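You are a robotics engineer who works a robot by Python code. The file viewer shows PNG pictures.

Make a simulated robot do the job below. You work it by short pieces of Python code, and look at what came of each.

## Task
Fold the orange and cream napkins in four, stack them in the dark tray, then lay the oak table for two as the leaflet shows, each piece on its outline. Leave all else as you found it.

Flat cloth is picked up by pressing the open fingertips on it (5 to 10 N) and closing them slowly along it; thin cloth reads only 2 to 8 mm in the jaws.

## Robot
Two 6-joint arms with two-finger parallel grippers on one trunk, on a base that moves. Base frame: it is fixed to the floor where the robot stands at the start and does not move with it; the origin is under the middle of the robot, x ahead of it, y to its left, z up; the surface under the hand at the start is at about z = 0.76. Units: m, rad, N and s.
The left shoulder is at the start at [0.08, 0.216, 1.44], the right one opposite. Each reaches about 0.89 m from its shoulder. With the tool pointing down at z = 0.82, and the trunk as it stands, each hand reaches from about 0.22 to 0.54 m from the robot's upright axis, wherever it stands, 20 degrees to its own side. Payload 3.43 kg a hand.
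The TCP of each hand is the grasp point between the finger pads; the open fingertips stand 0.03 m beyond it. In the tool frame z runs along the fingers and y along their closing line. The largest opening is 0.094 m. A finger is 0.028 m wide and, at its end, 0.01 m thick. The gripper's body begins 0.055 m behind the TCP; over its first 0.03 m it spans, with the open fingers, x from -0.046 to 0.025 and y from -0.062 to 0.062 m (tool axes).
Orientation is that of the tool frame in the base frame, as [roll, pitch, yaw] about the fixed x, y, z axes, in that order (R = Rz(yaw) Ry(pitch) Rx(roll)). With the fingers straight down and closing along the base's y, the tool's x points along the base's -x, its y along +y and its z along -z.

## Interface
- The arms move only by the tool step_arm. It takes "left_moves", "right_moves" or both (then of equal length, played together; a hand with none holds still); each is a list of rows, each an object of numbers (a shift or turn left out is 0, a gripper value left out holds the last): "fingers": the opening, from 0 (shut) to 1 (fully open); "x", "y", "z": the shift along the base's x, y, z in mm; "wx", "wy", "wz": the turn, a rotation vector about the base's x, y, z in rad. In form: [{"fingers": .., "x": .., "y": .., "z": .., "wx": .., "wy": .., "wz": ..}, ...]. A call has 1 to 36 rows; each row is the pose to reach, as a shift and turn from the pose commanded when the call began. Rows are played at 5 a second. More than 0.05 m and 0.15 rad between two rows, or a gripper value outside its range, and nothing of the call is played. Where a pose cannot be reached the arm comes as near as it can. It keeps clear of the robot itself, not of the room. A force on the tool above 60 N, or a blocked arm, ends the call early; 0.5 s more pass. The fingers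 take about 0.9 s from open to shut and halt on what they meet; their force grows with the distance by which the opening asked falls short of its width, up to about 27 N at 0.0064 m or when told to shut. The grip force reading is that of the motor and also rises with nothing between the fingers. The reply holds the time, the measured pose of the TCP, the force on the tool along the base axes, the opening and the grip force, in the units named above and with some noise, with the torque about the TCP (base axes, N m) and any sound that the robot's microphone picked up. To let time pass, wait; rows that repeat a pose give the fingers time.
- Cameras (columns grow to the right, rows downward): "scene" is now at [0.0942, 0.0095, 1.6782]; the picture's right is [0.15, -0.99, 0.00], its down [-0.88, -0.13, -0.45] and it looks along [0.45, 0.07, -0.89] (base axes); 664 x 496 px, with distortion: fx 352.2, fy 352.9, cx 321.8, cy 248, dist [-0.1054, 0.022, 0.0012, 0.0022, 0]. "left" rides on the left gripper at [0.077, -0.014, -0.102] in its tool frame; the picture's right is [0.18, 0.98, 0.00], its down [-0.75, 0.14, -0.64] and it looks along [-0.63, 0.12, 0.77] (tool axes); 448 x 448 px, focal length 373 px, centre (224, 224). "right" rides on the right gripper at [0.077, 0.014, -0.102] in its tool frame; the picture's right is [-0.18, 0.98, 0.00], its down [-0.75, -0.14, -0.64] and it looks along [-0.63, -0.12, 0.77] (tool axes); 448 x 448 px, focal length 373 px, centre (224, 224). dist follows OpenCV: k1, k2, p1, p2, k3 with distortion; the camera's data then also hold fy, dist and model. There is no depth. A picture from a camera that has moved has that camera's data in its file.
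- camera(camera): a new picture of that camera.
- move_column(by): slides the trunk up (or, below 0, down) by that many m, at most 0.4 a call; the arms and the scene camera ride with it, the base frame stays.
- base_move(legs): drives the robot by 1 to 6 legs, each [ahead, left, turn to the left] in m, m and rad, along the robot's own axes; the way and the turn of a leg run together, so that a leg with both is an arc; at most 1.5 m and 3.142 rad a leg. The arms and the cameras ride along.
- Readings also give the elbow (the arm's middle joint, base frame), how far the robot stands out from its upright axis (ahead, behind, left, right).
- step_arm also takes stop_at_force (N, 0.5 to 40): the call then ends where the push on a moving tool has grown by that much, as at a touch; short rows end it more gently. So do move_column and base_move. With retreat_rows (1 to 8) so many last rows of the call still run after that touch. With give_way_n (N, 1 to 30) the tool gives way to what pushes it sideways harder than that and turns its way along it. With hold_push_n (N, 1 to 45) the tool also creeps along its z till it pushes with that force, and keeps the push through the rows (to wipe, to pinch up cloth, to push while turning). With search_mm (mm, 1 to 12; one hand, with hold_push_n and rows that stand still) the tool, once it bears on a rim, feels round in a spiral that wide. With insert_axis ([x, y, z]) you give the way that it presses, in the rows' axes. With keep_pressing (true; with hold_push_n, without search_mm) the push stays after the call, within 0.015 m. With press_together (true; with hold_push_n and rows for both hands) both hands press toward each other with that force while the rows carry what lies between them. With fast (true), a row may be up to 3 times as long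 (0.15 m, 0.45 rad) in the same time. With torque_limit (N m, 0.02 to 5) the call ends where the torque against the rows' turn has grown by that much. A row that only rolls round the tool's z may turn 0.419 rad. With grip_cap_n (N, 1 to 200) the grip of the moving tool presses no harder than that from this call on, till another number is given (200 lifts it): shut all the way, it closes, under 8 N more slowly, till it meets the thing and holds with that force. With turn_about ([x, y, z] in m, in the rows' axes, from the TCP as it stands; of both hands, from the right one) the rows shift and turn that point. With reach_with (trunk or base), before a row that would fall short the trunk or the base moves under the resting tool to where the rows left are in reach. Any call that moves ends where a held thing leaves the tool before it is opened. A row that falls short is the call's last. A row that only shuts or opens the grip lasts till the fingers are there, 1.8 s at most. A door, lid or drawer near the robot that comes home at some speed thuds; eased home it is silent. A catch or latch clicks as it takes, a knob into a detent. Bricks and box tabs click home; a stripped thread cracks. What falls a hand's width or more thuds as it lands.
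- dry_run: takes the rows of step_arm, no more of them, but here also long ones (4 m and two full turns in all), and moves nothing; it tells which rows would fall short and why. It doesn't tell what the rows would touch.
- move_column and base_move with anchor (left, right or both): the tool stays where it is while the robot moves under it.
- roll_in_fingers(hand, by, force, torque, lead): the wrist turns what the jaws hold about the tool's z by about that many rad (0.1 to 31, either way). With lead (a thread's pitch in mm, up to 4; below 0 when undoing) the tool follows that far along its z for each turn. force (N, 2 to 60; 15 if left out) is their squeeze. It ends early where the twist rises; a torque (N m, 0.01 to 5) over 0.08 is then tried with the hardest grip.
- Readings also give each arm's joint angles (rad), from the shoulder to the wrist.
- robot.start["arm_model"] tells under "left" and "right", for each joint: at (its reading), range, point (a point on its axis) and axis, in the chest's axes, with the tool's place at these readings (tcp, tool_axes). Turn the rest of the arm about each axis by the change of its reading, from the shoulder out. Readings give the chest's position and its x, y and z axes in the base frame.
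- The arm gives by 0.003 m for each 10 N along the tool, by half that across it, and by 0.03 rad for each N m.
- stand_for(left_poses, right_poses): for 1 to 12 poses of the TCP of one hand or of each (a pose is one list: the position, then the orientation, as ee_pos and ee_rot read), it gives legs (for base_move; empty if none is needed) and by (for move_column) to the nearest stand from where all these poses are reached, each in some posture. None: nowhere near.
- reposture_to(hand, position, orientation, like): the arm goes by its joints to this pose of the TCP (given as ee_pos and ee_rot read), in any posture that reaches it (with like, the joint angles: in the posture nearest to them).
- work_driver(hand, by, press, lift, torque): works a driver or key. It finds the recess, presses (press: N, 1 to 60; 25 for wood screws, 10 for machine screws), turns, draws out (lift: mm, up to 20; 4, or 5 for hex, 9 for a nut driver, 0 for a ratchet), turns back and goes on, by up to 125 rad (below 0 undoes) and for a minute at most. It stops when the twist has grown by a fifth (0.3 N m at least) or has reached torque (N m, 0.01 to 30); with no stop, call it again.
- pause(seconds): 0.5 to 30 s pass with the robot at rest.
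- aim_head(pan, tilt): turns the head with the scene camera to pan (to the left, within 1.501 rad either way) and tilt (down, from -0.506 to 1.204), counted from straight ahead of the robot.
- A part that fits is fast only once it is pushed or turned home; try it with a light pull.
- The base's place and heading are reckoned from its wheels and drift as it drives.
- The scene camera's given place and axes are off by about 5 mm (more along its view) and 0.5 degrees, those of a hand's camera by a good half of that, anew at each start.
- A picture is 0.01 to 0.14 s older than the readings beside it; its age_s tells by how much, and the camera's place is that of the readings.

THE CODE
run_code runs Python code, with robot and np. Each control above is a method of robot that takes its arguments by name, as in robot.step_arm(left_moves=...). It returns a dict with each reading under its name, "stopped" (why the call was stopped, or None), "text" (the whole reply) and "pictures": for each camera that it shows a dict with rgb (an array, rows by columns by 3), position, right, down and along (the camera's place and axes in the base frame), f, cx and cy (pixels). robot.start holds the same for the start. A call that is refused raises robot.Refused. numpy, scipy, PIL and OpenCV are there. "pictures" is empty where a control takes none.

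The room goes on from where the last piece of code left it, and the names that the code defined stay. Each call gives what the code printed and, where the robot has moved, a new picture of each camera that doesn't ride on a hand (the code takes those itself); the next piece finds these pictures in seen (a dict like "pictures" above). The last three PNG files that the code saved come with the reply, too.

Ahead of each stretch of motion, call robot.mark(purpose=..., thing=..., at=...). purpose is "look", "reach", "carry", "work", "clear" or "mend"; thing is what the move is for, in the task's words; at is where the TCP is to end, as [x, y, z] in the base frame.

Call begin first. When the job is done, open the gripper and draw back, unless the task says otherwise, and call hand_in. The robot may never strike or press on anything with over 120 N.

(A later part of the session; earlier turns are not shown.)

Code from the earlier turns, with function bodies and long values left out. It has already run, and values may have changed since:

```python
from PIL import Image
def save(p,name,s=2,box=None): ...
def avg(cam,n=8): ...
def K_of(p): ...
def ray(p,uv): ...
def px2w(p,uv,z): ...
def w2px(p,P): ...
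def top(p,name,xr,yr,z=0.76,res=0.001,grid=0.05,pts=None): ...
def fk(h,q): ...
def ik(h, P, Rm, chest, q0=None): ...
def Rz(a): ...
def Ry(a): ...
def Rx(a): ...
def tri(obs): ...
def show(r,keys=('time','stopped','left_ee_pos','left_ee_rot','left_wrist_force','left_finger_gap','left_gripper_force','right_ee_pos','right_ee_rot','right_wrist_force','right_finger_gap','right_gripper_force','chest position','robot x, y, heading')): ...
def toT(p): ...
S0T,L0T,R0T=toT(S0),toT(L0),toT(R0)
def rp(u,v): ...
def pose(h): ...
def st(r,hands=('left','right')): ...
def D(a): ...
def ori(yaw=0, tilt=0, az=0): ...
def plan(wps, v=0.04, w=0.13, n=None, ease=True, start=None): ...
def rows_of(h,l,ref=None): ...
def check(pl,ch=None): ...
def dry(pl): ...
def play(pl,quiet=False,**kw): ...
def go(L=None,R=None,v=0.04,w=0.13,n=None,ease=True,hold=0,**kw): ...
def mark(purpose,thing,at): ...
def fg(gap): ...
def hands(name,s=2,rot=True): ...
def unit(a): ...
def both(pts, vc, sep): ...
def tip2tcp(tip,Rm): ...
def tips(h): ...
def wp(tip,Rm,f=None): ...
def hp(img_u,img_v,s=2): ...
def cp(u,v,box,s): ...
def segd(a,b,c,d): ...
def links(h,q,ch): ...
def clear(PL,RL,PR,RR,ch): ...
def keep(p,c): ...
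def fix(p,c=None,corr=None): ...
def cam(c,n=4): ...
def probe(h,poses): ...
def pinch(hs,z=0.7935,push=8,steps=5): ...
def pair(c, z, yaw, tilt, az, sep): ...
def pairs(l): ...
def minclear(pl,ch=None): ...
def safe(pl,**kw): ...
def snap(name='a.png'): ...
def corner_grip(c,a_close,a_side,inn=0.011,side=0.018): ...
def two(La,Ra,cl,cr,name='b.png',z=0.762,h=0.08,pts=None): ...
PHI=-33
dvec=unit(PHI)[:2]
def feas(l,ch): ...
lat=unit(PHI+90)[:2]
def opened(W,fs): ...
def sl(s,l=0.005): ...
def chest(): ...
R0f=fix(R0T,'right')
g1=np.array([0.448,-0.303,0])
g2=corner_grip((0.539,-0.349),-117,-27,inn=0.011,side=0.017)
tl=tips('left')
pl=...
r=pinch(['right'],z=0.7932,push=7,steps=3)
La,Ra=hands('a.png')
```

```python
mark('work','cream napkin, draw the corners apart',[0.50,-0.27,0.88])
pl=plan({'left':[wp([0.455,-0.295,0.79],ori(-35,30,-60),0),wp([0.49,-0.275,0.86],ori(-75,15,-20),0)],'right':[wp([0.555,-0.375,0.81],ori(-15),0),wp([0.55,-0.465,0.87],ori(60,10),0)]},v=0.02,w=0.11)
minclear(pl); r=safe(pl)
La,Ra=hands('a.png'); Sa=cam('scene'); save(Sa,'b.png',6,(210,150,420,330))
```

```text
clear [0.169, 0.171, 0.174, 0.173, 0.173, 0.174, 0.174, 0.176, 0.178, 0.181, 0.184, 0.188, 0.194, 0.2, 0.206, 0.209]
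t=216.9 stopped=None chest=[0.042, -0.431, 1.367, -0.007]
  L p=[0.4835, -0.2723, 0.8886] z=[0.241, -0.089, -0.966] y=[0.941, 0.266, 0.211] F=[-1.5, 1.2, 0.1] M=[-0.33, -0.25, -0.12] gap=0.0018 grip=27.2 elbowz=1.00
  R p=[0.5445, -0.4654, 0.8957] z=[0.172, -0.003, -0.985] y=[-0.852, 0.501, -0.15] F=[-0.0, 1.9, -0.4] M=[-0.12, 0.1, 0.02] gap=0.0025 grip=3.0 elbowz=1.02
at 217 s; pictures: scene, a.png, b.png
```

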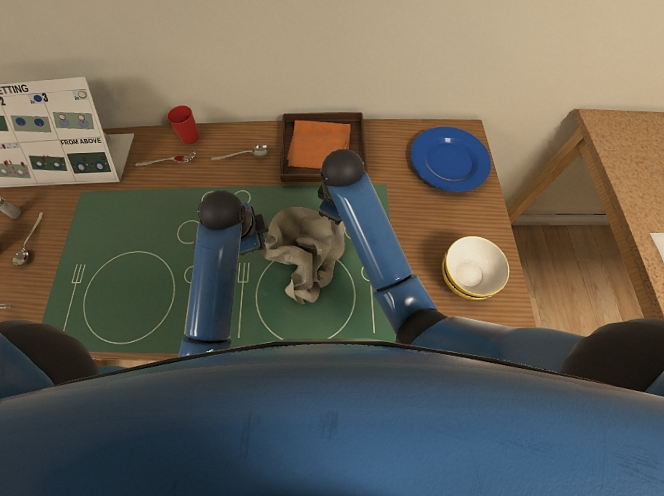

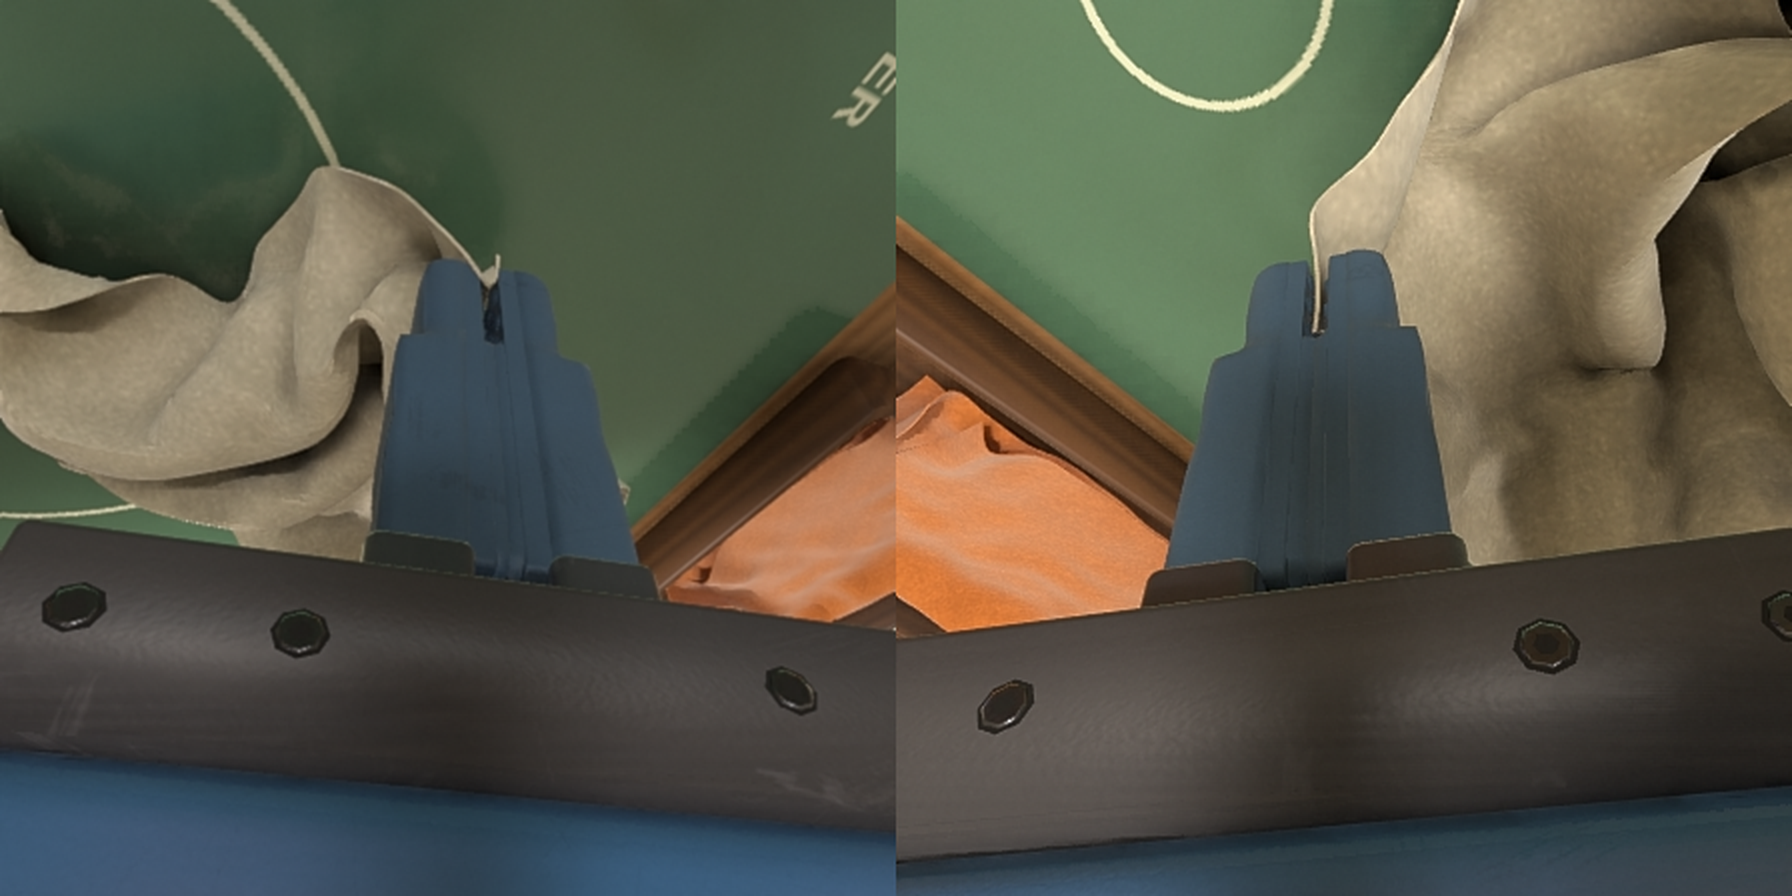

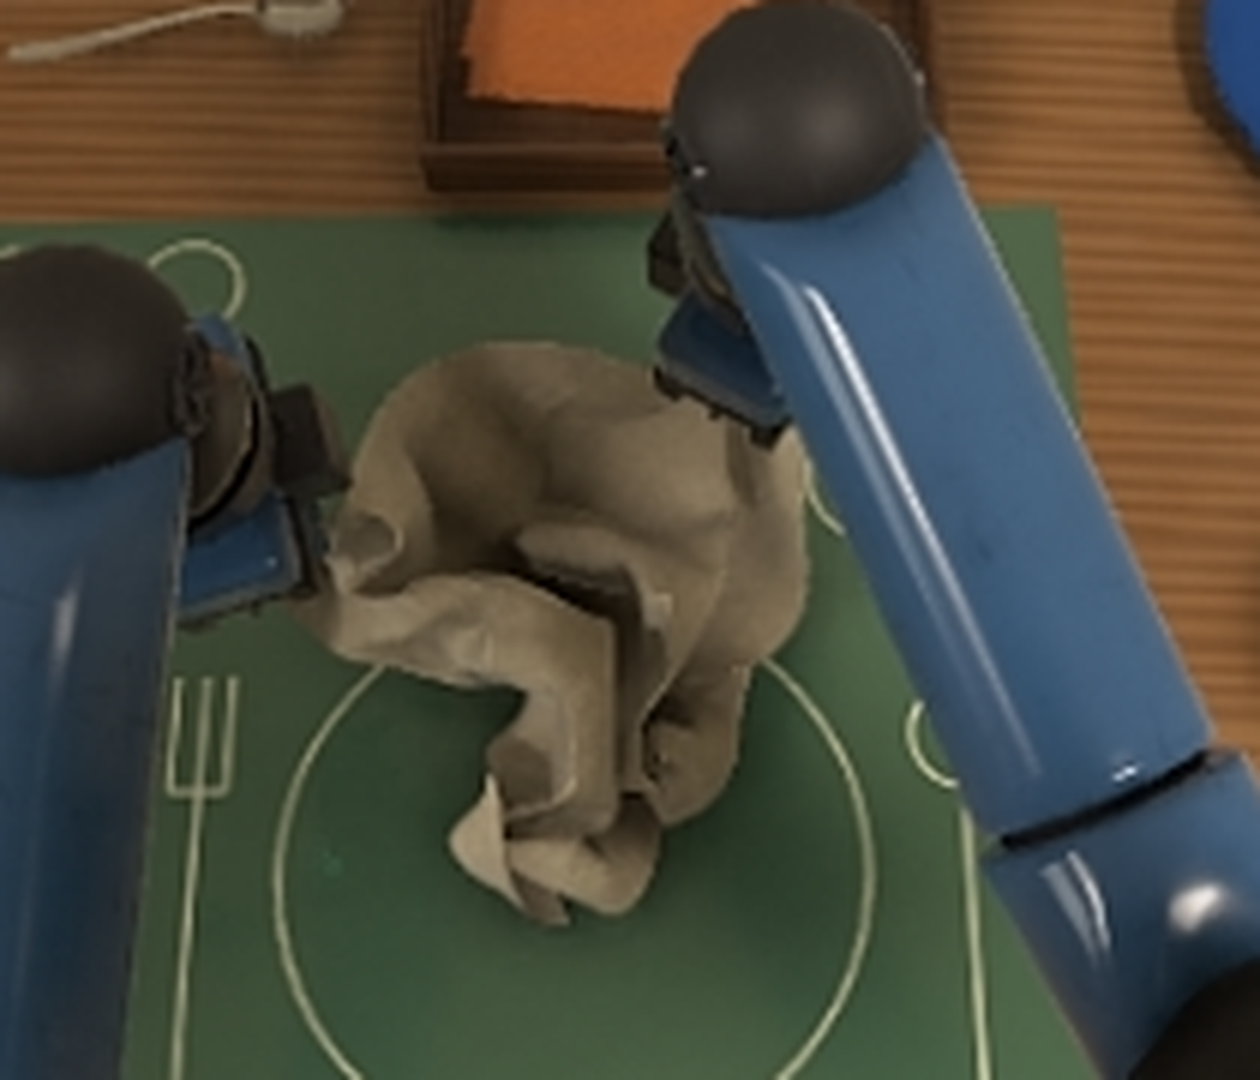

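```python
E=np.array([0.56,-0.41])
W=pairs([((0.55,-0.39),0.97,0,25,-5,0.24),(E+0.06*dvec,1.10,PHI,43,-10,0.27)])
pl=plan(W,v=0.025,w=0.11)
mark('work','cream napkin, lift to hang open',pl['left'][-1][0])
r=safe(pl)
La,Ra=snap()
Sa=cam('scene',1); save(Sa,'b.png',6,(210,80,450,280))
```

```text
t=220.3 stopped=None chest=[0.042, -0.431, 1.367, -0.007]
  L p=[0.6641, -0.326, 1.1221] z=[0.669, -0.121, -0.733] y=[0.598, -0.498, 0.628] F=[-2.8, 0.2, 2.7] M=[-0.29, -0.09, -0.02] gap=0.0018 grip=26.8 elbowz=1.05
  R p=[0.5168, -0.5527, 1.1222] z=[0.668, -0.117, -0.735] y=[-0.601, 0.498, -0.625] F=[1.4, 2.7, -2.3] M=[-0.41, -0.03, -0.17] gap=0.0025 grip=3.3 elbowz=1.02
at 222 s; pictures: scene, a.png, b.png
```

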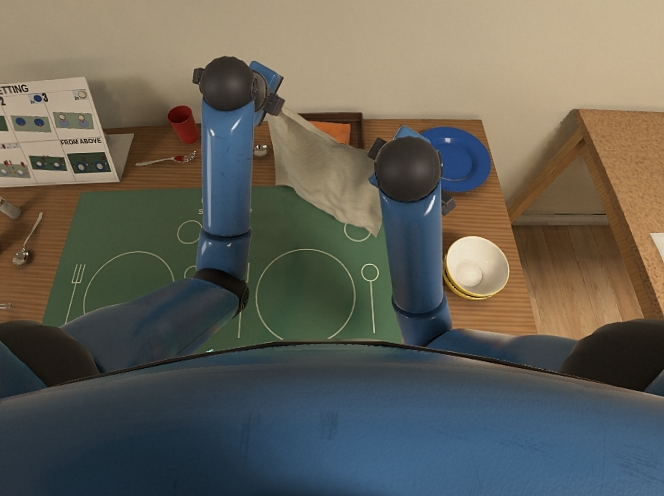

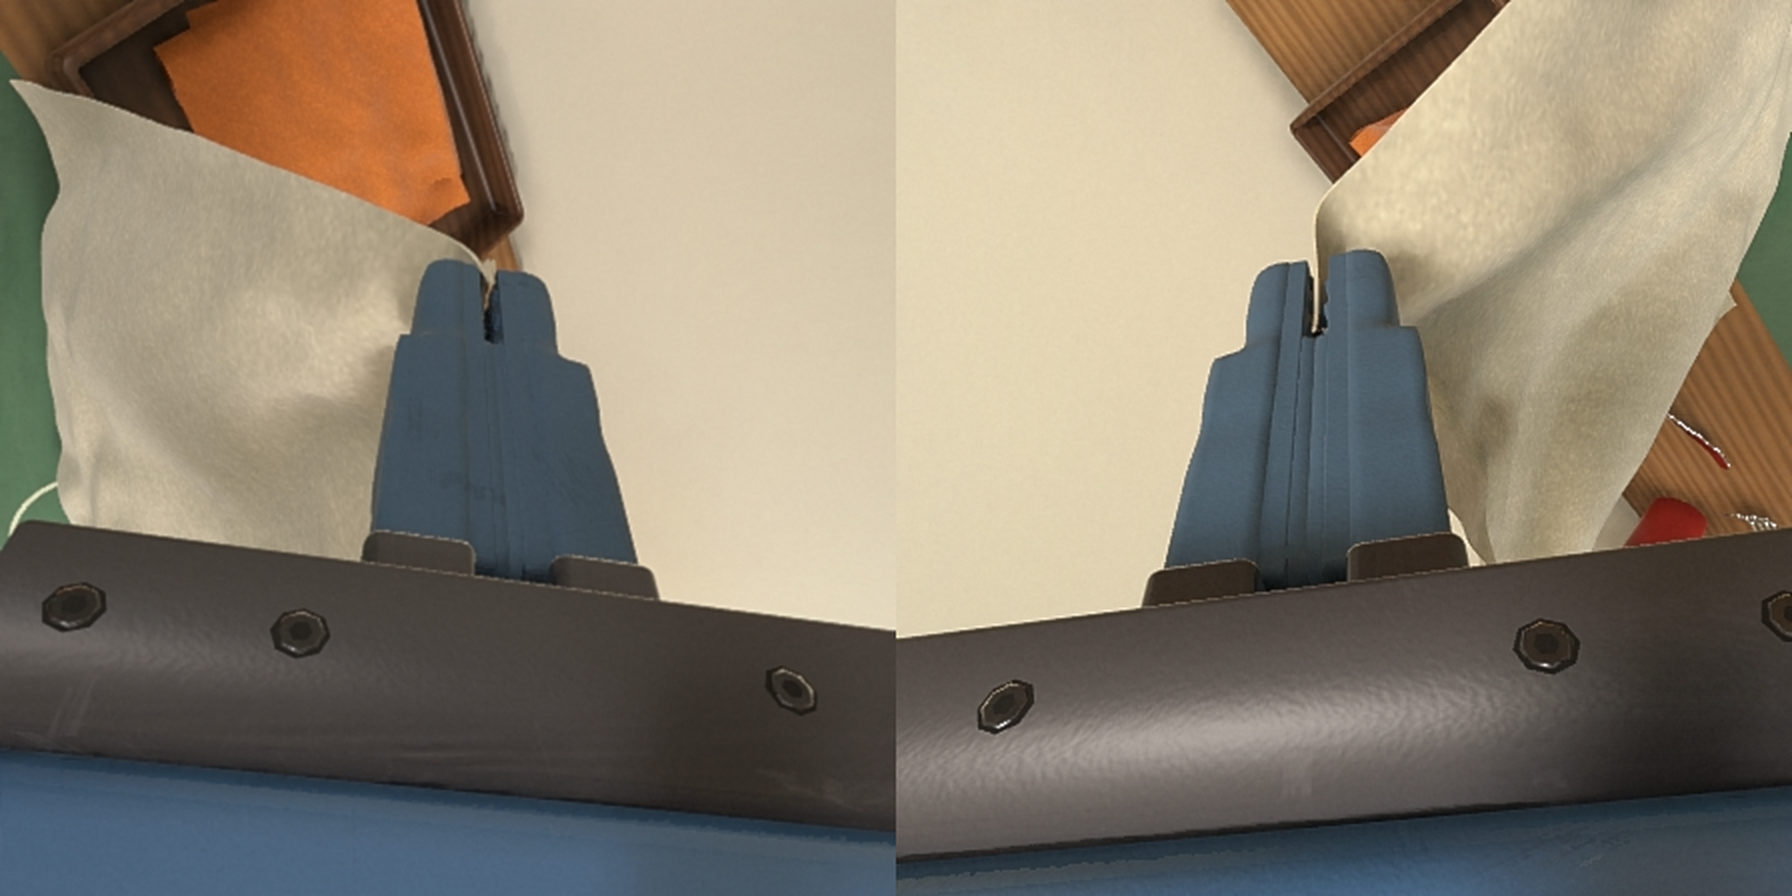

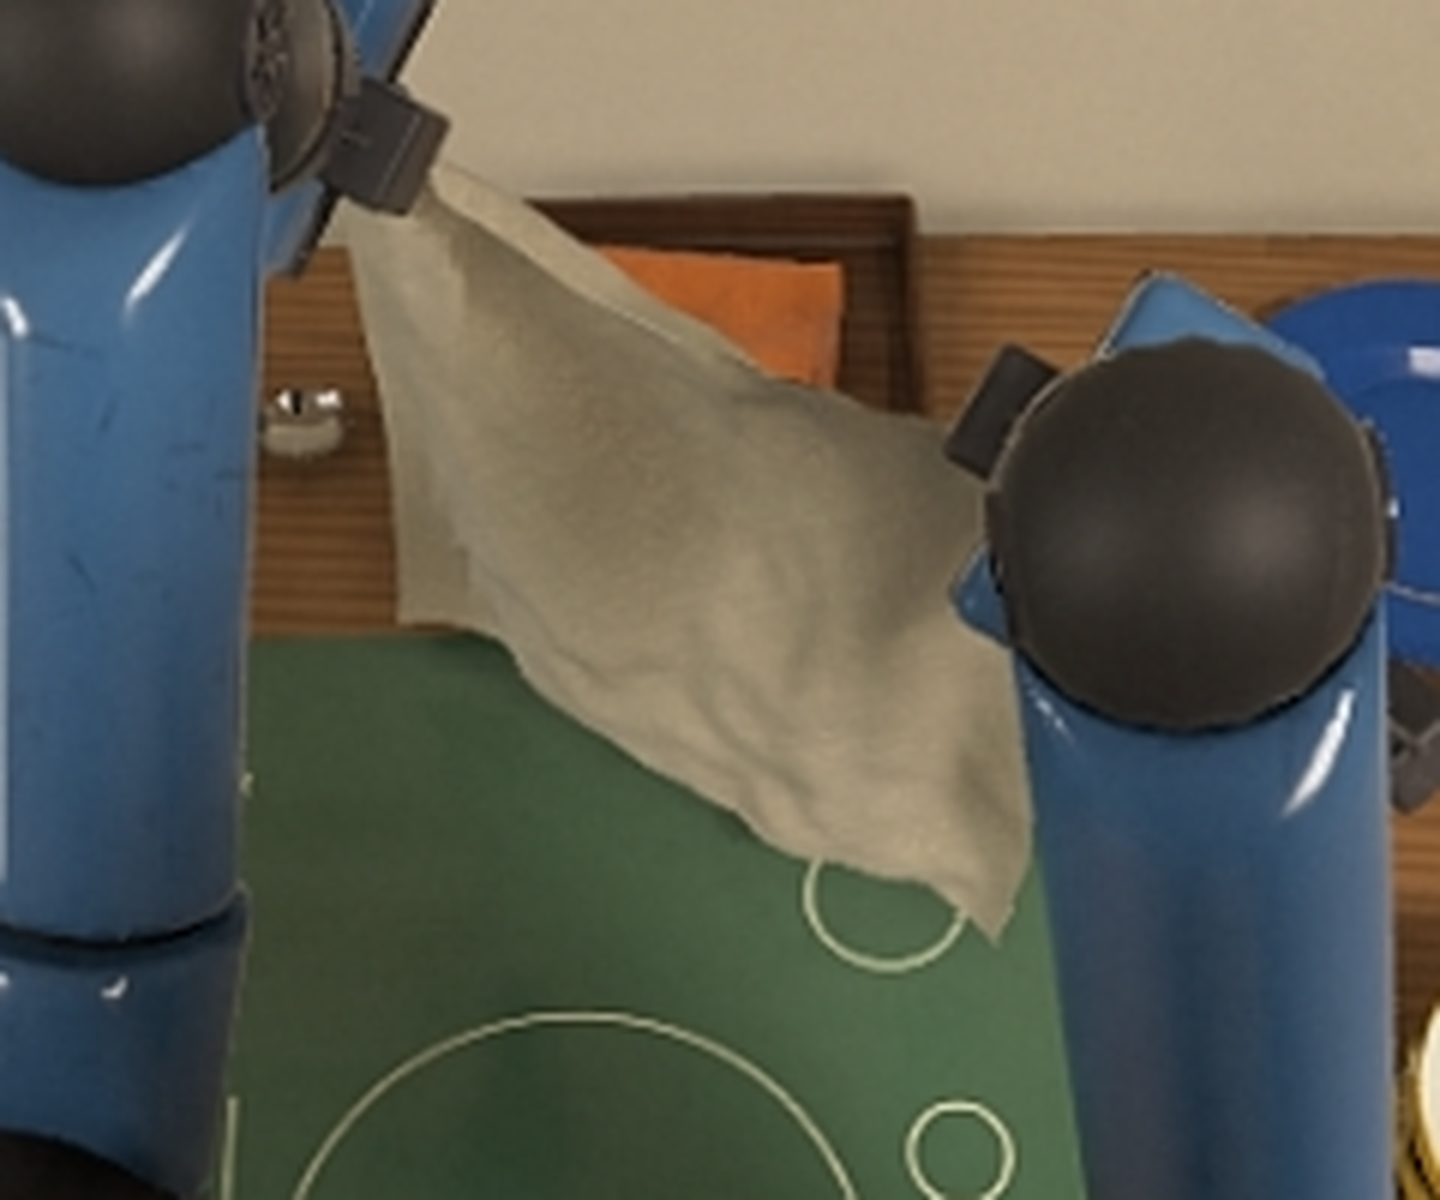

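```python
X,res=tri([(La,hp(10,80)),(Sa,cp(398,622,(210,80),6))]); print(X,res,np.linalg.norm(X-tips('left')))
Y=px2w(Sa,cp(997,942,(210,80),6),X[2]); print(Y,np.linalg.norm(X-Y),tips('left'),tips('right'))
```

```text
[ 0.70233808 -0.30043475  0.78385146] [array([-3. , -1.5]), array([ 0.7, -0.5])] 0.31811936994621665
[ 0.53315422 -0.56585561  0.78385146] 0.31475611097452305 [ 0.68414426 -0.32957122  1.10011083] [ 0.53687097 -0.55624896  1.10014159]
at 222 s; pictures: none, as the robot has not moved
```

```python
path=[(0.052,1.075,40,-10,0.286),(-0.005,1.04,36,-12,0.288),(-0.078,0.975,29,-15,0.288),(-0.16,0.905,18,-18,0.288),(-0.222,0.862,10,-20,0.288)]
pl=plan(pairs([(E+s*dvec,z,PHI,t,az,sp) for s,z,t,az,sp in path]),v=0.018)
mark('work','cream napkin, lay the lower half flat',pl['left'][-1][0])
r=safe(pl)
La,Ra=hands('a.png'); Sa=cam('scene'); top(Sa,'b.png',(0.25,0.75),(-0.62,-0.07),z=0.762,res=0.0005)
```

```text
NOT PLAYED: right hand would fall short: row 21, 22 (row 21: the arm would meet the robot's body; short by 0.006 m and 0.017 rad; the last pose is in reach with the trunk moved by 0.05 m; with reach_with the robot looks for a place from which the rows are in reach)
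check left rows 22 worst 0.0000 bad [] min elbow z 1.00 max joint step 0.04 q_end [0.22, -0.13, 0.0, 2.1, 0.09, -1.82, -2.32]
check right rows 22 worst 0.0000 bad [] min elbow z 1.00 max joint step 0.06 q_end [-1.08, -0.16, 0.0, 2.13, -0.19, -1.94, 0.01]
at 223 s; pictures: scene, a.png, b.png
```

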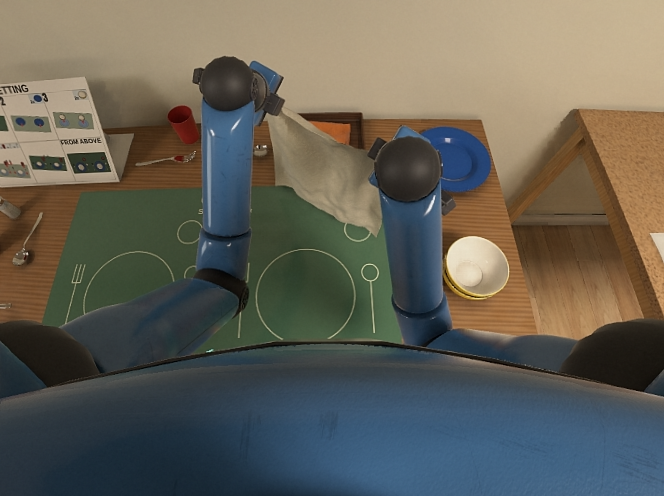

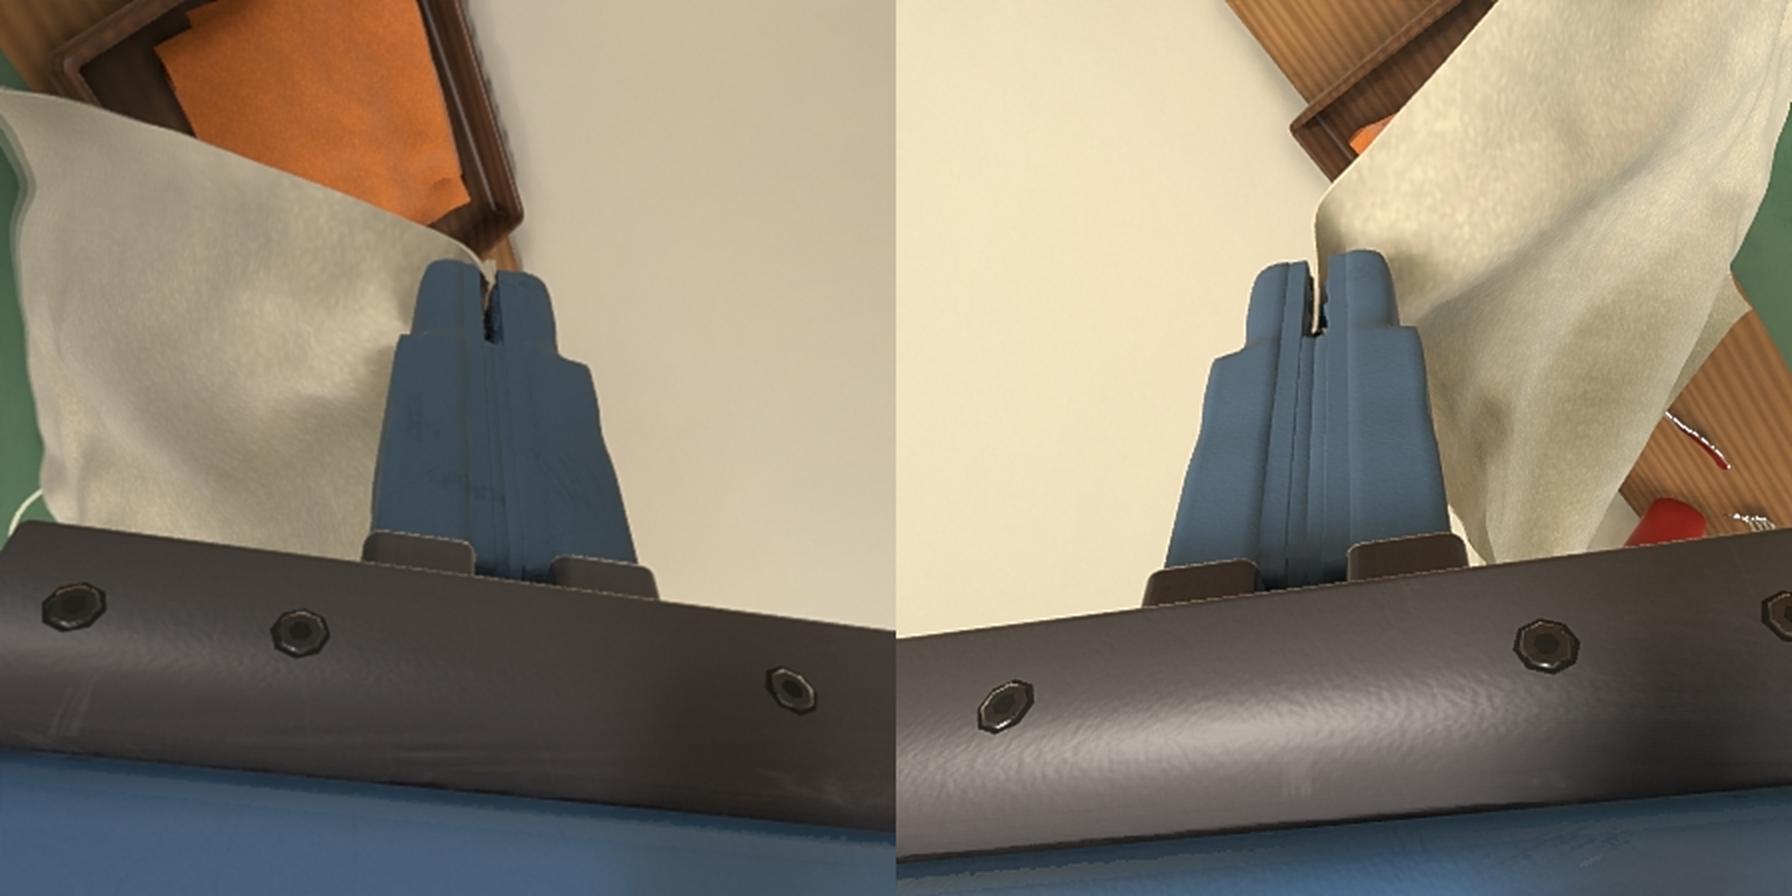

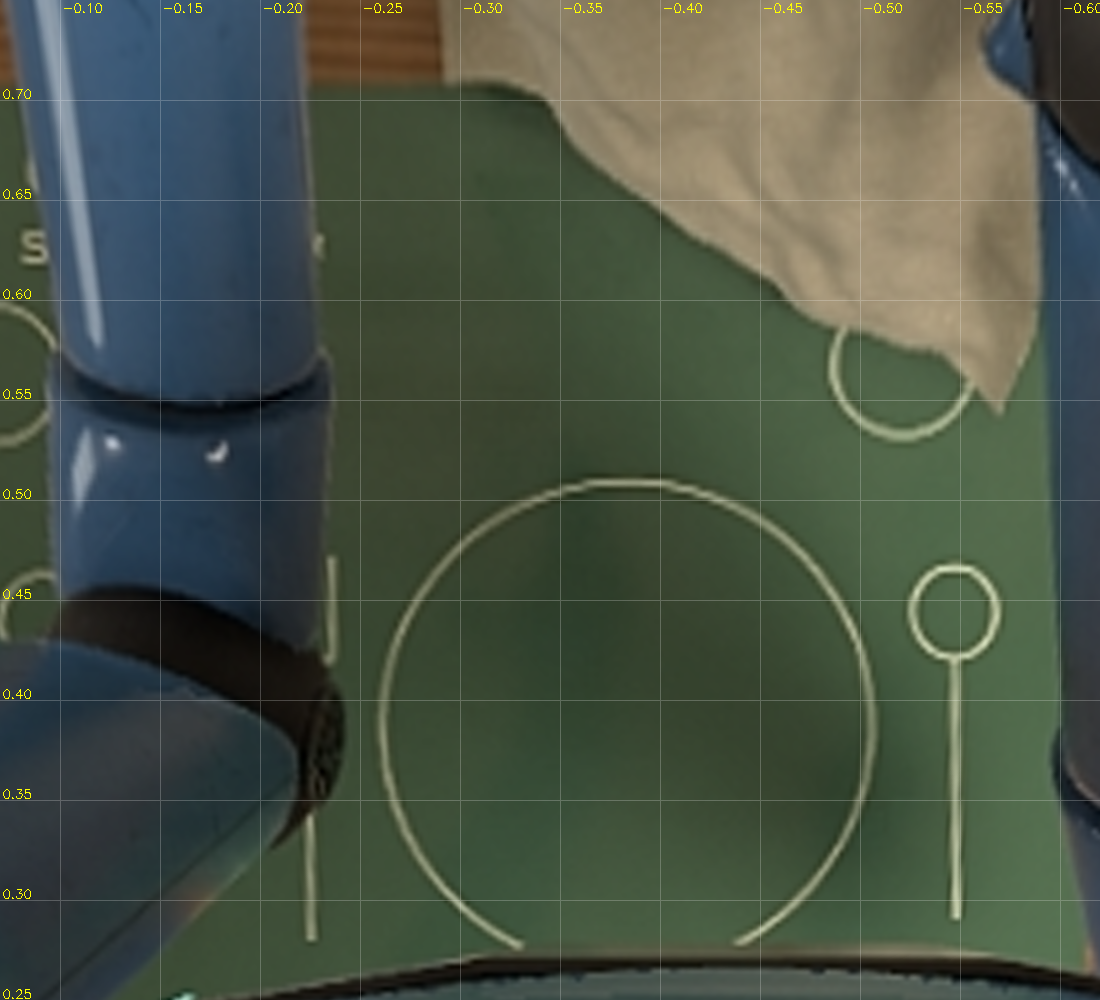

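```python
E=np.array([0.563,-0.425])
path=[(0.045,1.075,40,-10,0.286),(-0.01,1.04,36,-12,0.288),(-0.08,0.975,29,-15,0.288),(-0.155,0.905,18,-22,0.288),(-0.208,0.857,8,-30,0.288)]
pl=plan(pairs([(E+s*dvec,z,PHI,t,az,sp) for s,z,t,az,sp in path]),v=0.018)
mark('work','cream napkin, lay the lower half flat',pl['left'][-1][0])
r=safe(pl)
La,Ra=hands('a.png'); Sa=cam('scene'); top(Sa,'b.png',(0.25,0.75),(-0.64,-0.09),z=0.762,res=0.0005)
```

```text
t=227.5 stopped=None chest=[0.042, -0.431, 1.367, -0.007]
  L p=[0.4613, -0.1888, 0.8865] z=[0.118, -0.071, -0.991] y=[0.829, -0.542, 0.137] F=[-0.8, -3.3, 1.8] M=[0.03, 0.19, 0.06] gap=0.0018 grip=26.9 elbowz=1.00
  R p=[0.3067, -0.4302, 0.8866] z=[0.127, -0.069, -0.989] y=[-0.826, 0.546, -0.144] F=[2.6, 2.5, -0.3] M=[0.15, 0.12, 0.27] gap=0.0025 grip=3.5 elbowz=1.00
at 227 s; pictures: scene, a.png, b.png
```

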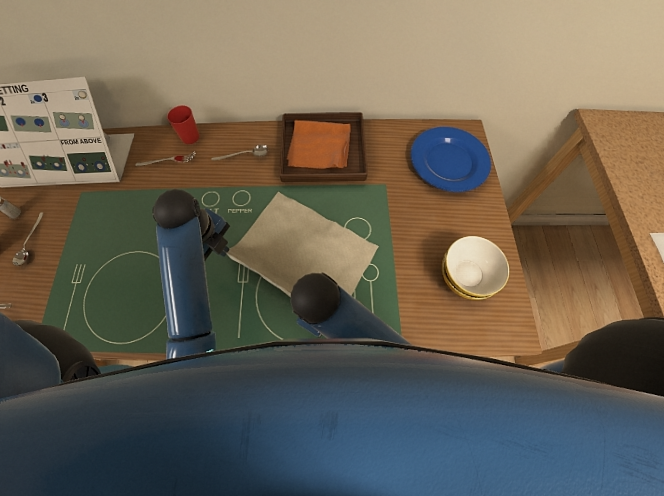

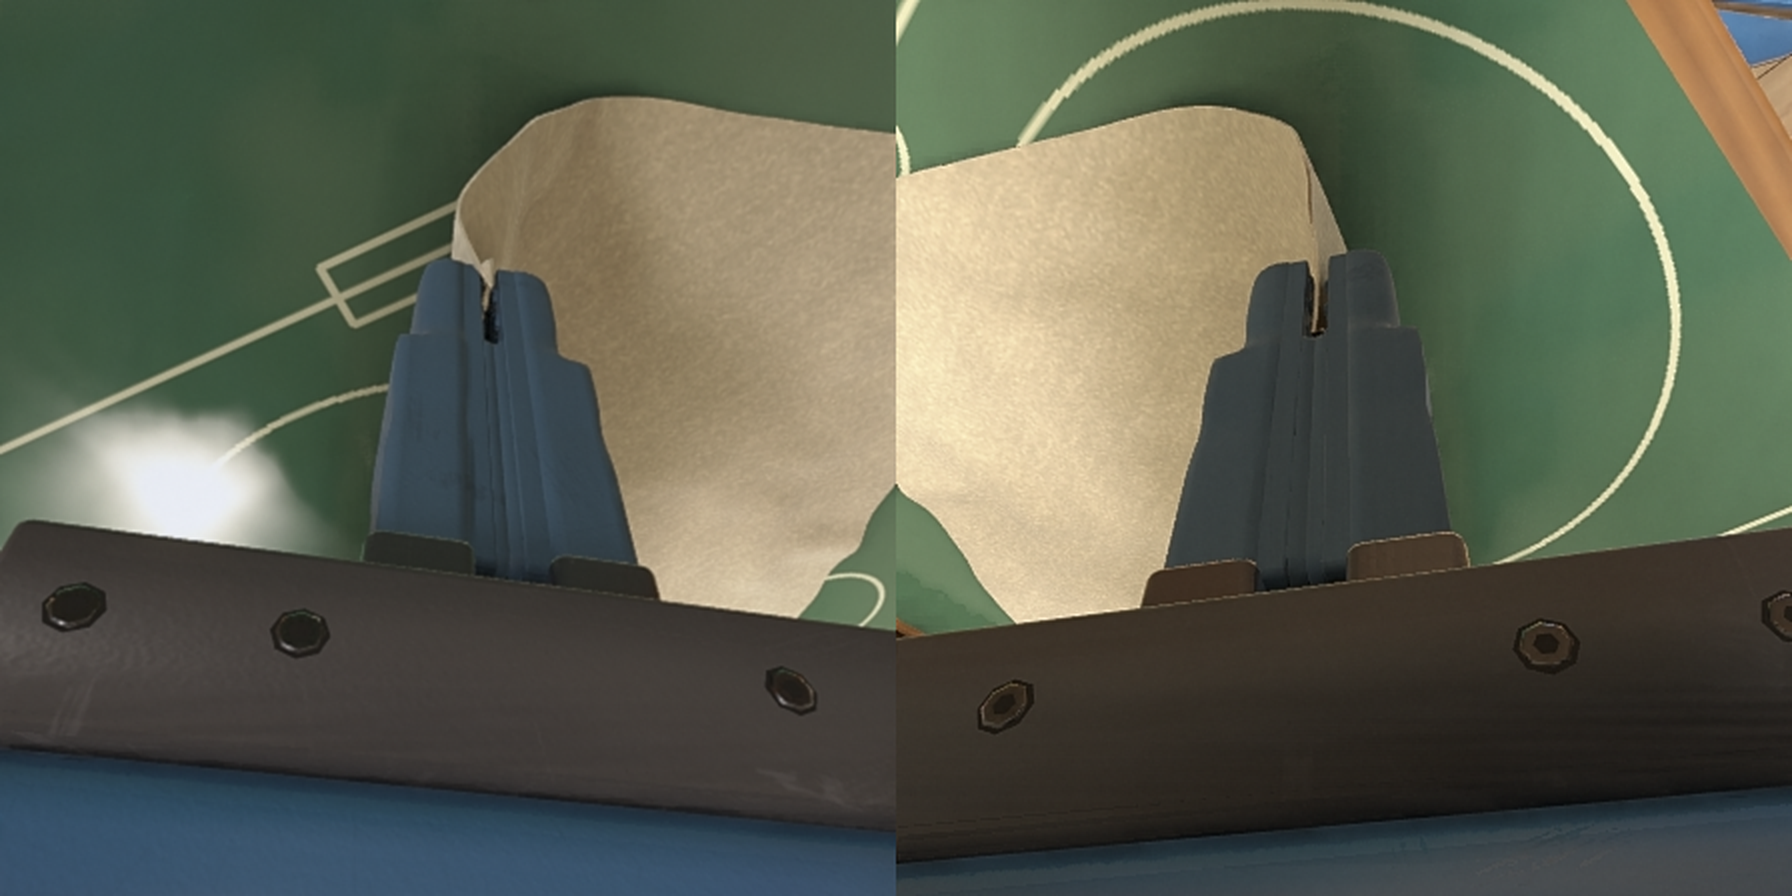

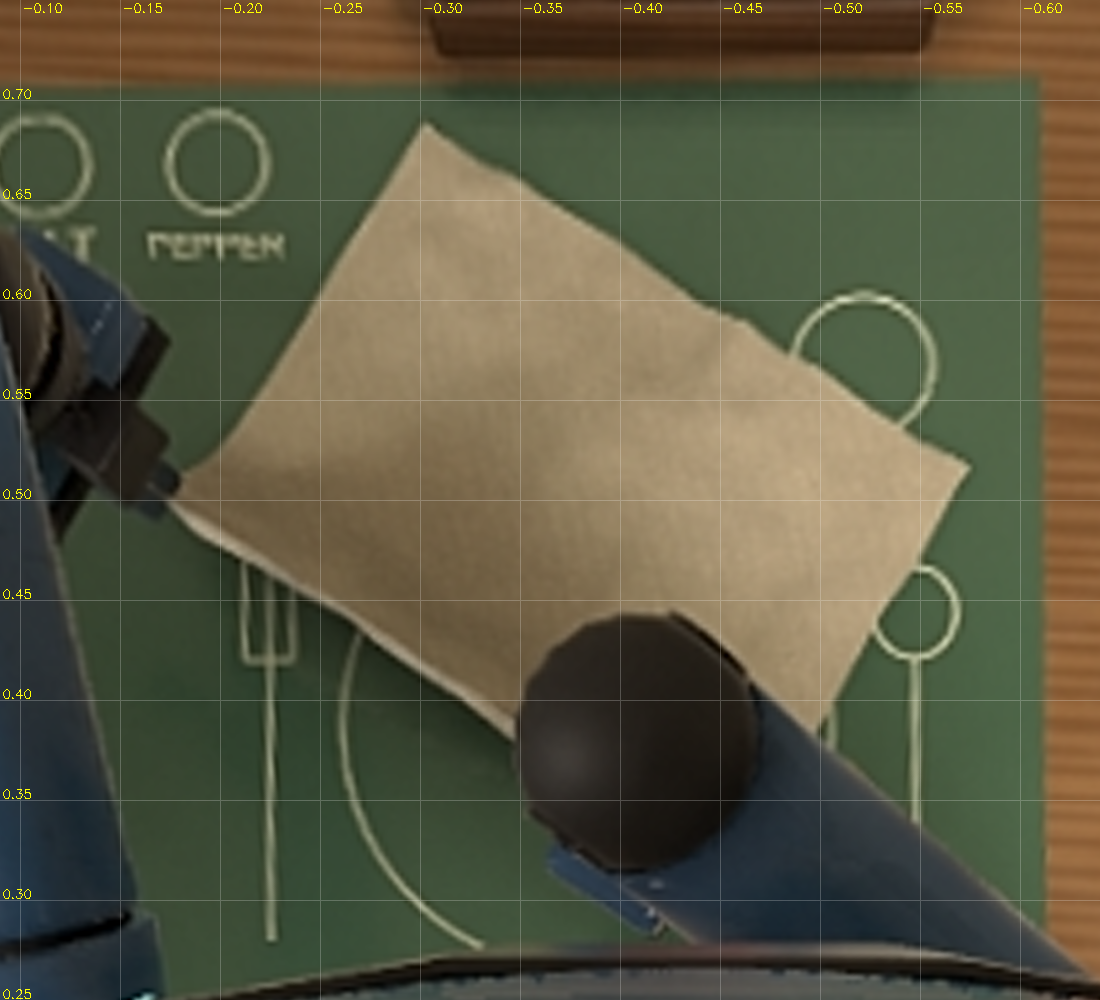

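```python
path=[(-0.155,0.876,0.002,6,-30),(-0.098,0.868,0.005,3,-25),(-0.04,0.833,0.007,-3,PHI),(-0.008,0.797,0.007,-6,PHI)]
pl=plan(pairs([(E+s*dvec+l*lat,z,PHI,t,az,0.286) for s,z,l,t,az in path]),v=0.018)
mark('work','cream napkin, first fold',pl['left'][-1][0])
r=safe(pl)
La,Ra=hands('a.png'); Sa=cam('scene'); two(La,Ra,tips('left'),tips('right'),h=0.11)
def tosl(p): d=np.array(p[:2])-E; return np.round([d@dvec,d@lat],4)
print(tosl(tips('left')),tosl(tips('right')))
```

```text
t=230.9 stopped=None chest=[0.042, -0.431, 1.367, -0.007]
  L p=[0.6412, -0.2966, 0.8272] z=[-0.086, 0.056, -0.995] y=[0.833, -0.544, -0.102] F=[-1.7, -0.9, 1.6] M=[-0.45, -0.23, -0.14] gap=0.0018 grip=27.3 elbowz=1.08
  R p=[0.484, -0.536, 0.8271] z=[-0.087, 0.058, -0.995] y=[-0.837, 0.537, 0.104] F=[0.2, 2.1, -0.9] M=[0.12, -0.03, 0.09] gap=0.0025 grip=3.8 elbowz=1.01
[-0.0074  0.1503] [-0.0089 -0.1361]
at 231 s; pictures: scene, a.png, b.png
```

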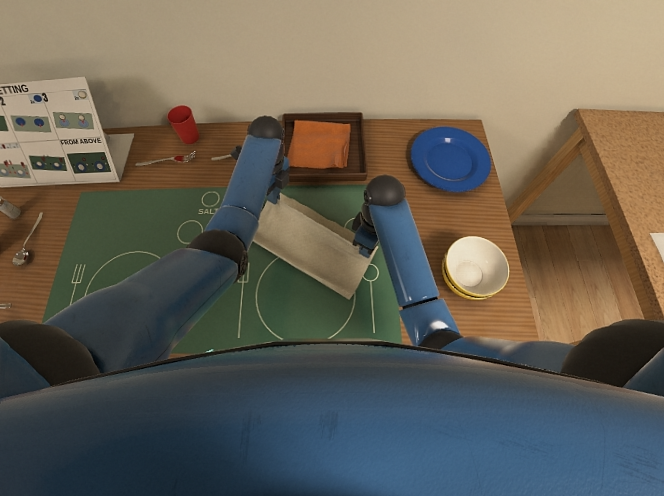

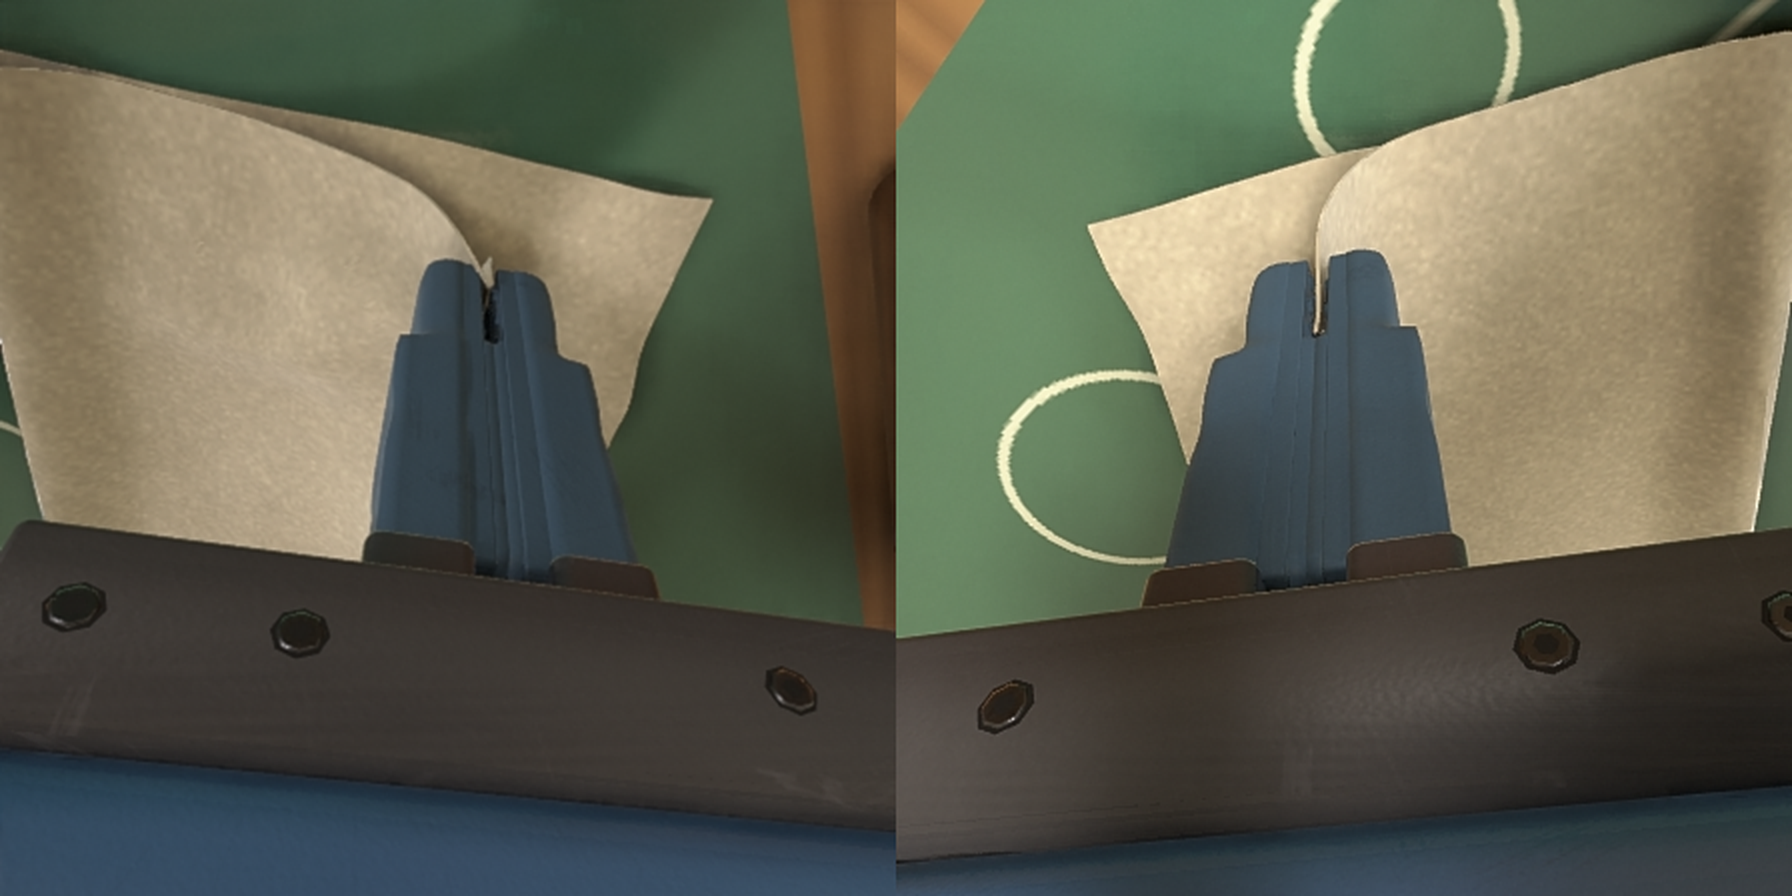

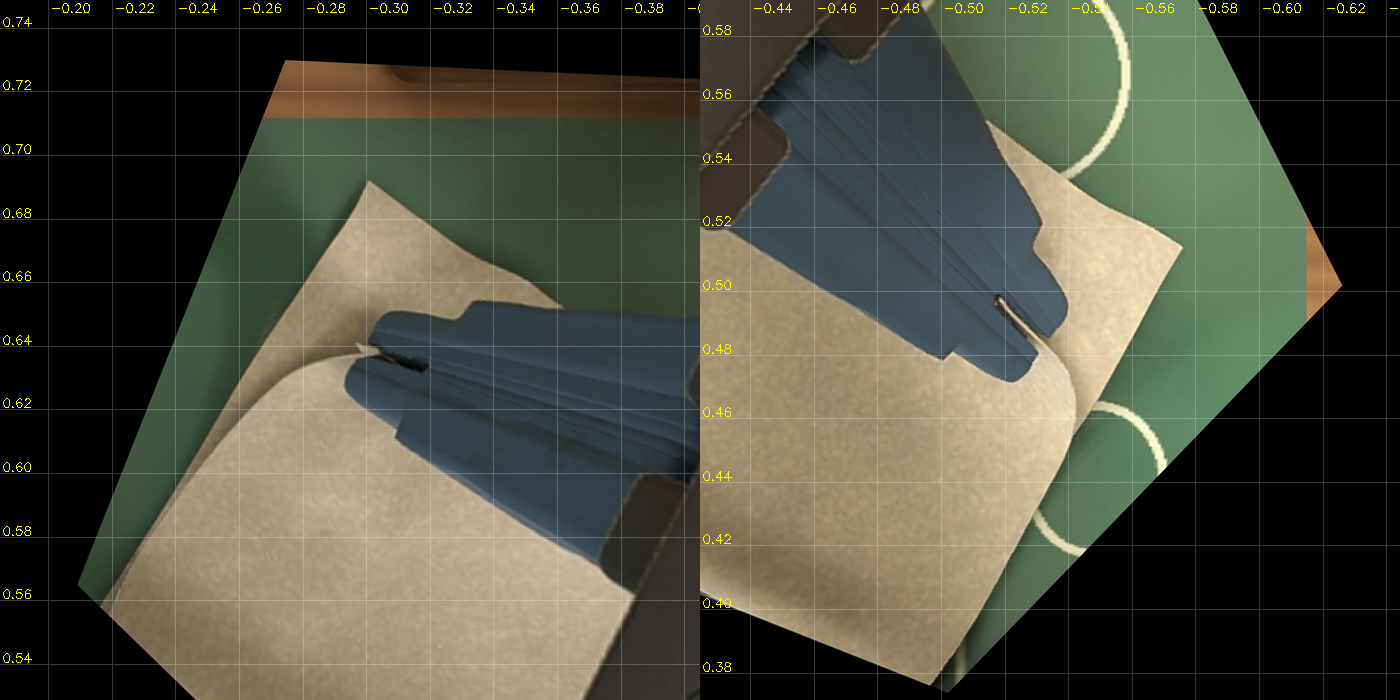

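```python
l0=0.011
pl=plan(pairs([(E+0.007*dvec+l0*lat,0.772,PHI,-8,PHI,0.286)]),v=0.012); r=safe(pl,quiet=True)
W=opened(pairs([(E+0.010*dvec+l0*lat,0.775,PHI,-8,PHI,0.286),(E+0.014*dvec+l0*lat,0.786,PHI,-8,PHI,0.286),(E+0.01*dvec+l0*lat,0.82,PHI,-4,PHI,0.286)]),[fg(0.03),fg(0.045),fg(0.048)])
mark('clear','cream napkin',W['left'][-1][0])
r=safe(plan(W,v=0.008),quiet=True)
Sb=cam('scene')
mL=sl(-0.107,l0); mR=sl(0.033,l0)
pl=plan({'left':[(sl(-0.06,0.11)+[0,0,0.86],ori(-80),fg(0.046)),(mL+[0,0,0.845],ori(PHI),fg(0.046))],'right':[(sl(0.04,-0.085)+[0,0,0.86],ori(100),fg(0.046)),(mR+[0,0,0.845],ori(180+PHI),fg(0.046))]},v=0.03)
minclear(pl)
mark('reach','cream napkin, middle line',mL+[0,0,0.793])
r=safe(pl)
La,Ra=hands('a.png'); Sa=cam('scene'); two(La,Ra,tips('left'),tips('right'),h=0.09,pts=[mL,mR])
Image.fromarray(np.hstack([top(s_,None,(0.33,0.73),(-0.62,-0.17),z=0.762,res=0.0006) for s_ in (Sb,Sa)])).save('c.png')
```

```text
clear [0.262, 0.258, 0.252, 0.244, 0.235, 0.226, 0.217, 0.205, 0.191, 0.174, 0.158, 0.14, 0.124, 0.118]
t=237.5 stopped=None chest=[0.042, -0.431, 1.367, -0.007]
  L p=[0.4791, -0.3575, 0.8455] z=[-0.001, 0.005, -1.0] y=[0.541, 0.841, 0.004] F=[1.3, 0.5, 1.8] M=[-0.05, 0.26, 0.1] gap=0.0463 grip=0.0 elbowz=1.01
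  R p=[0.5972, -0.4337, 0.8456] z=[-0.002, 0.001, -1.0] y=[-0.542, -0.84, 0.0] F=[0.8, 0.5, -0.3] M=[-0.04, 0.03, 0.09] gap=0.0456 grip=0.1 elbowz=1.06
at 237 s; pictures: scene, a.png, b.png, c.png
```

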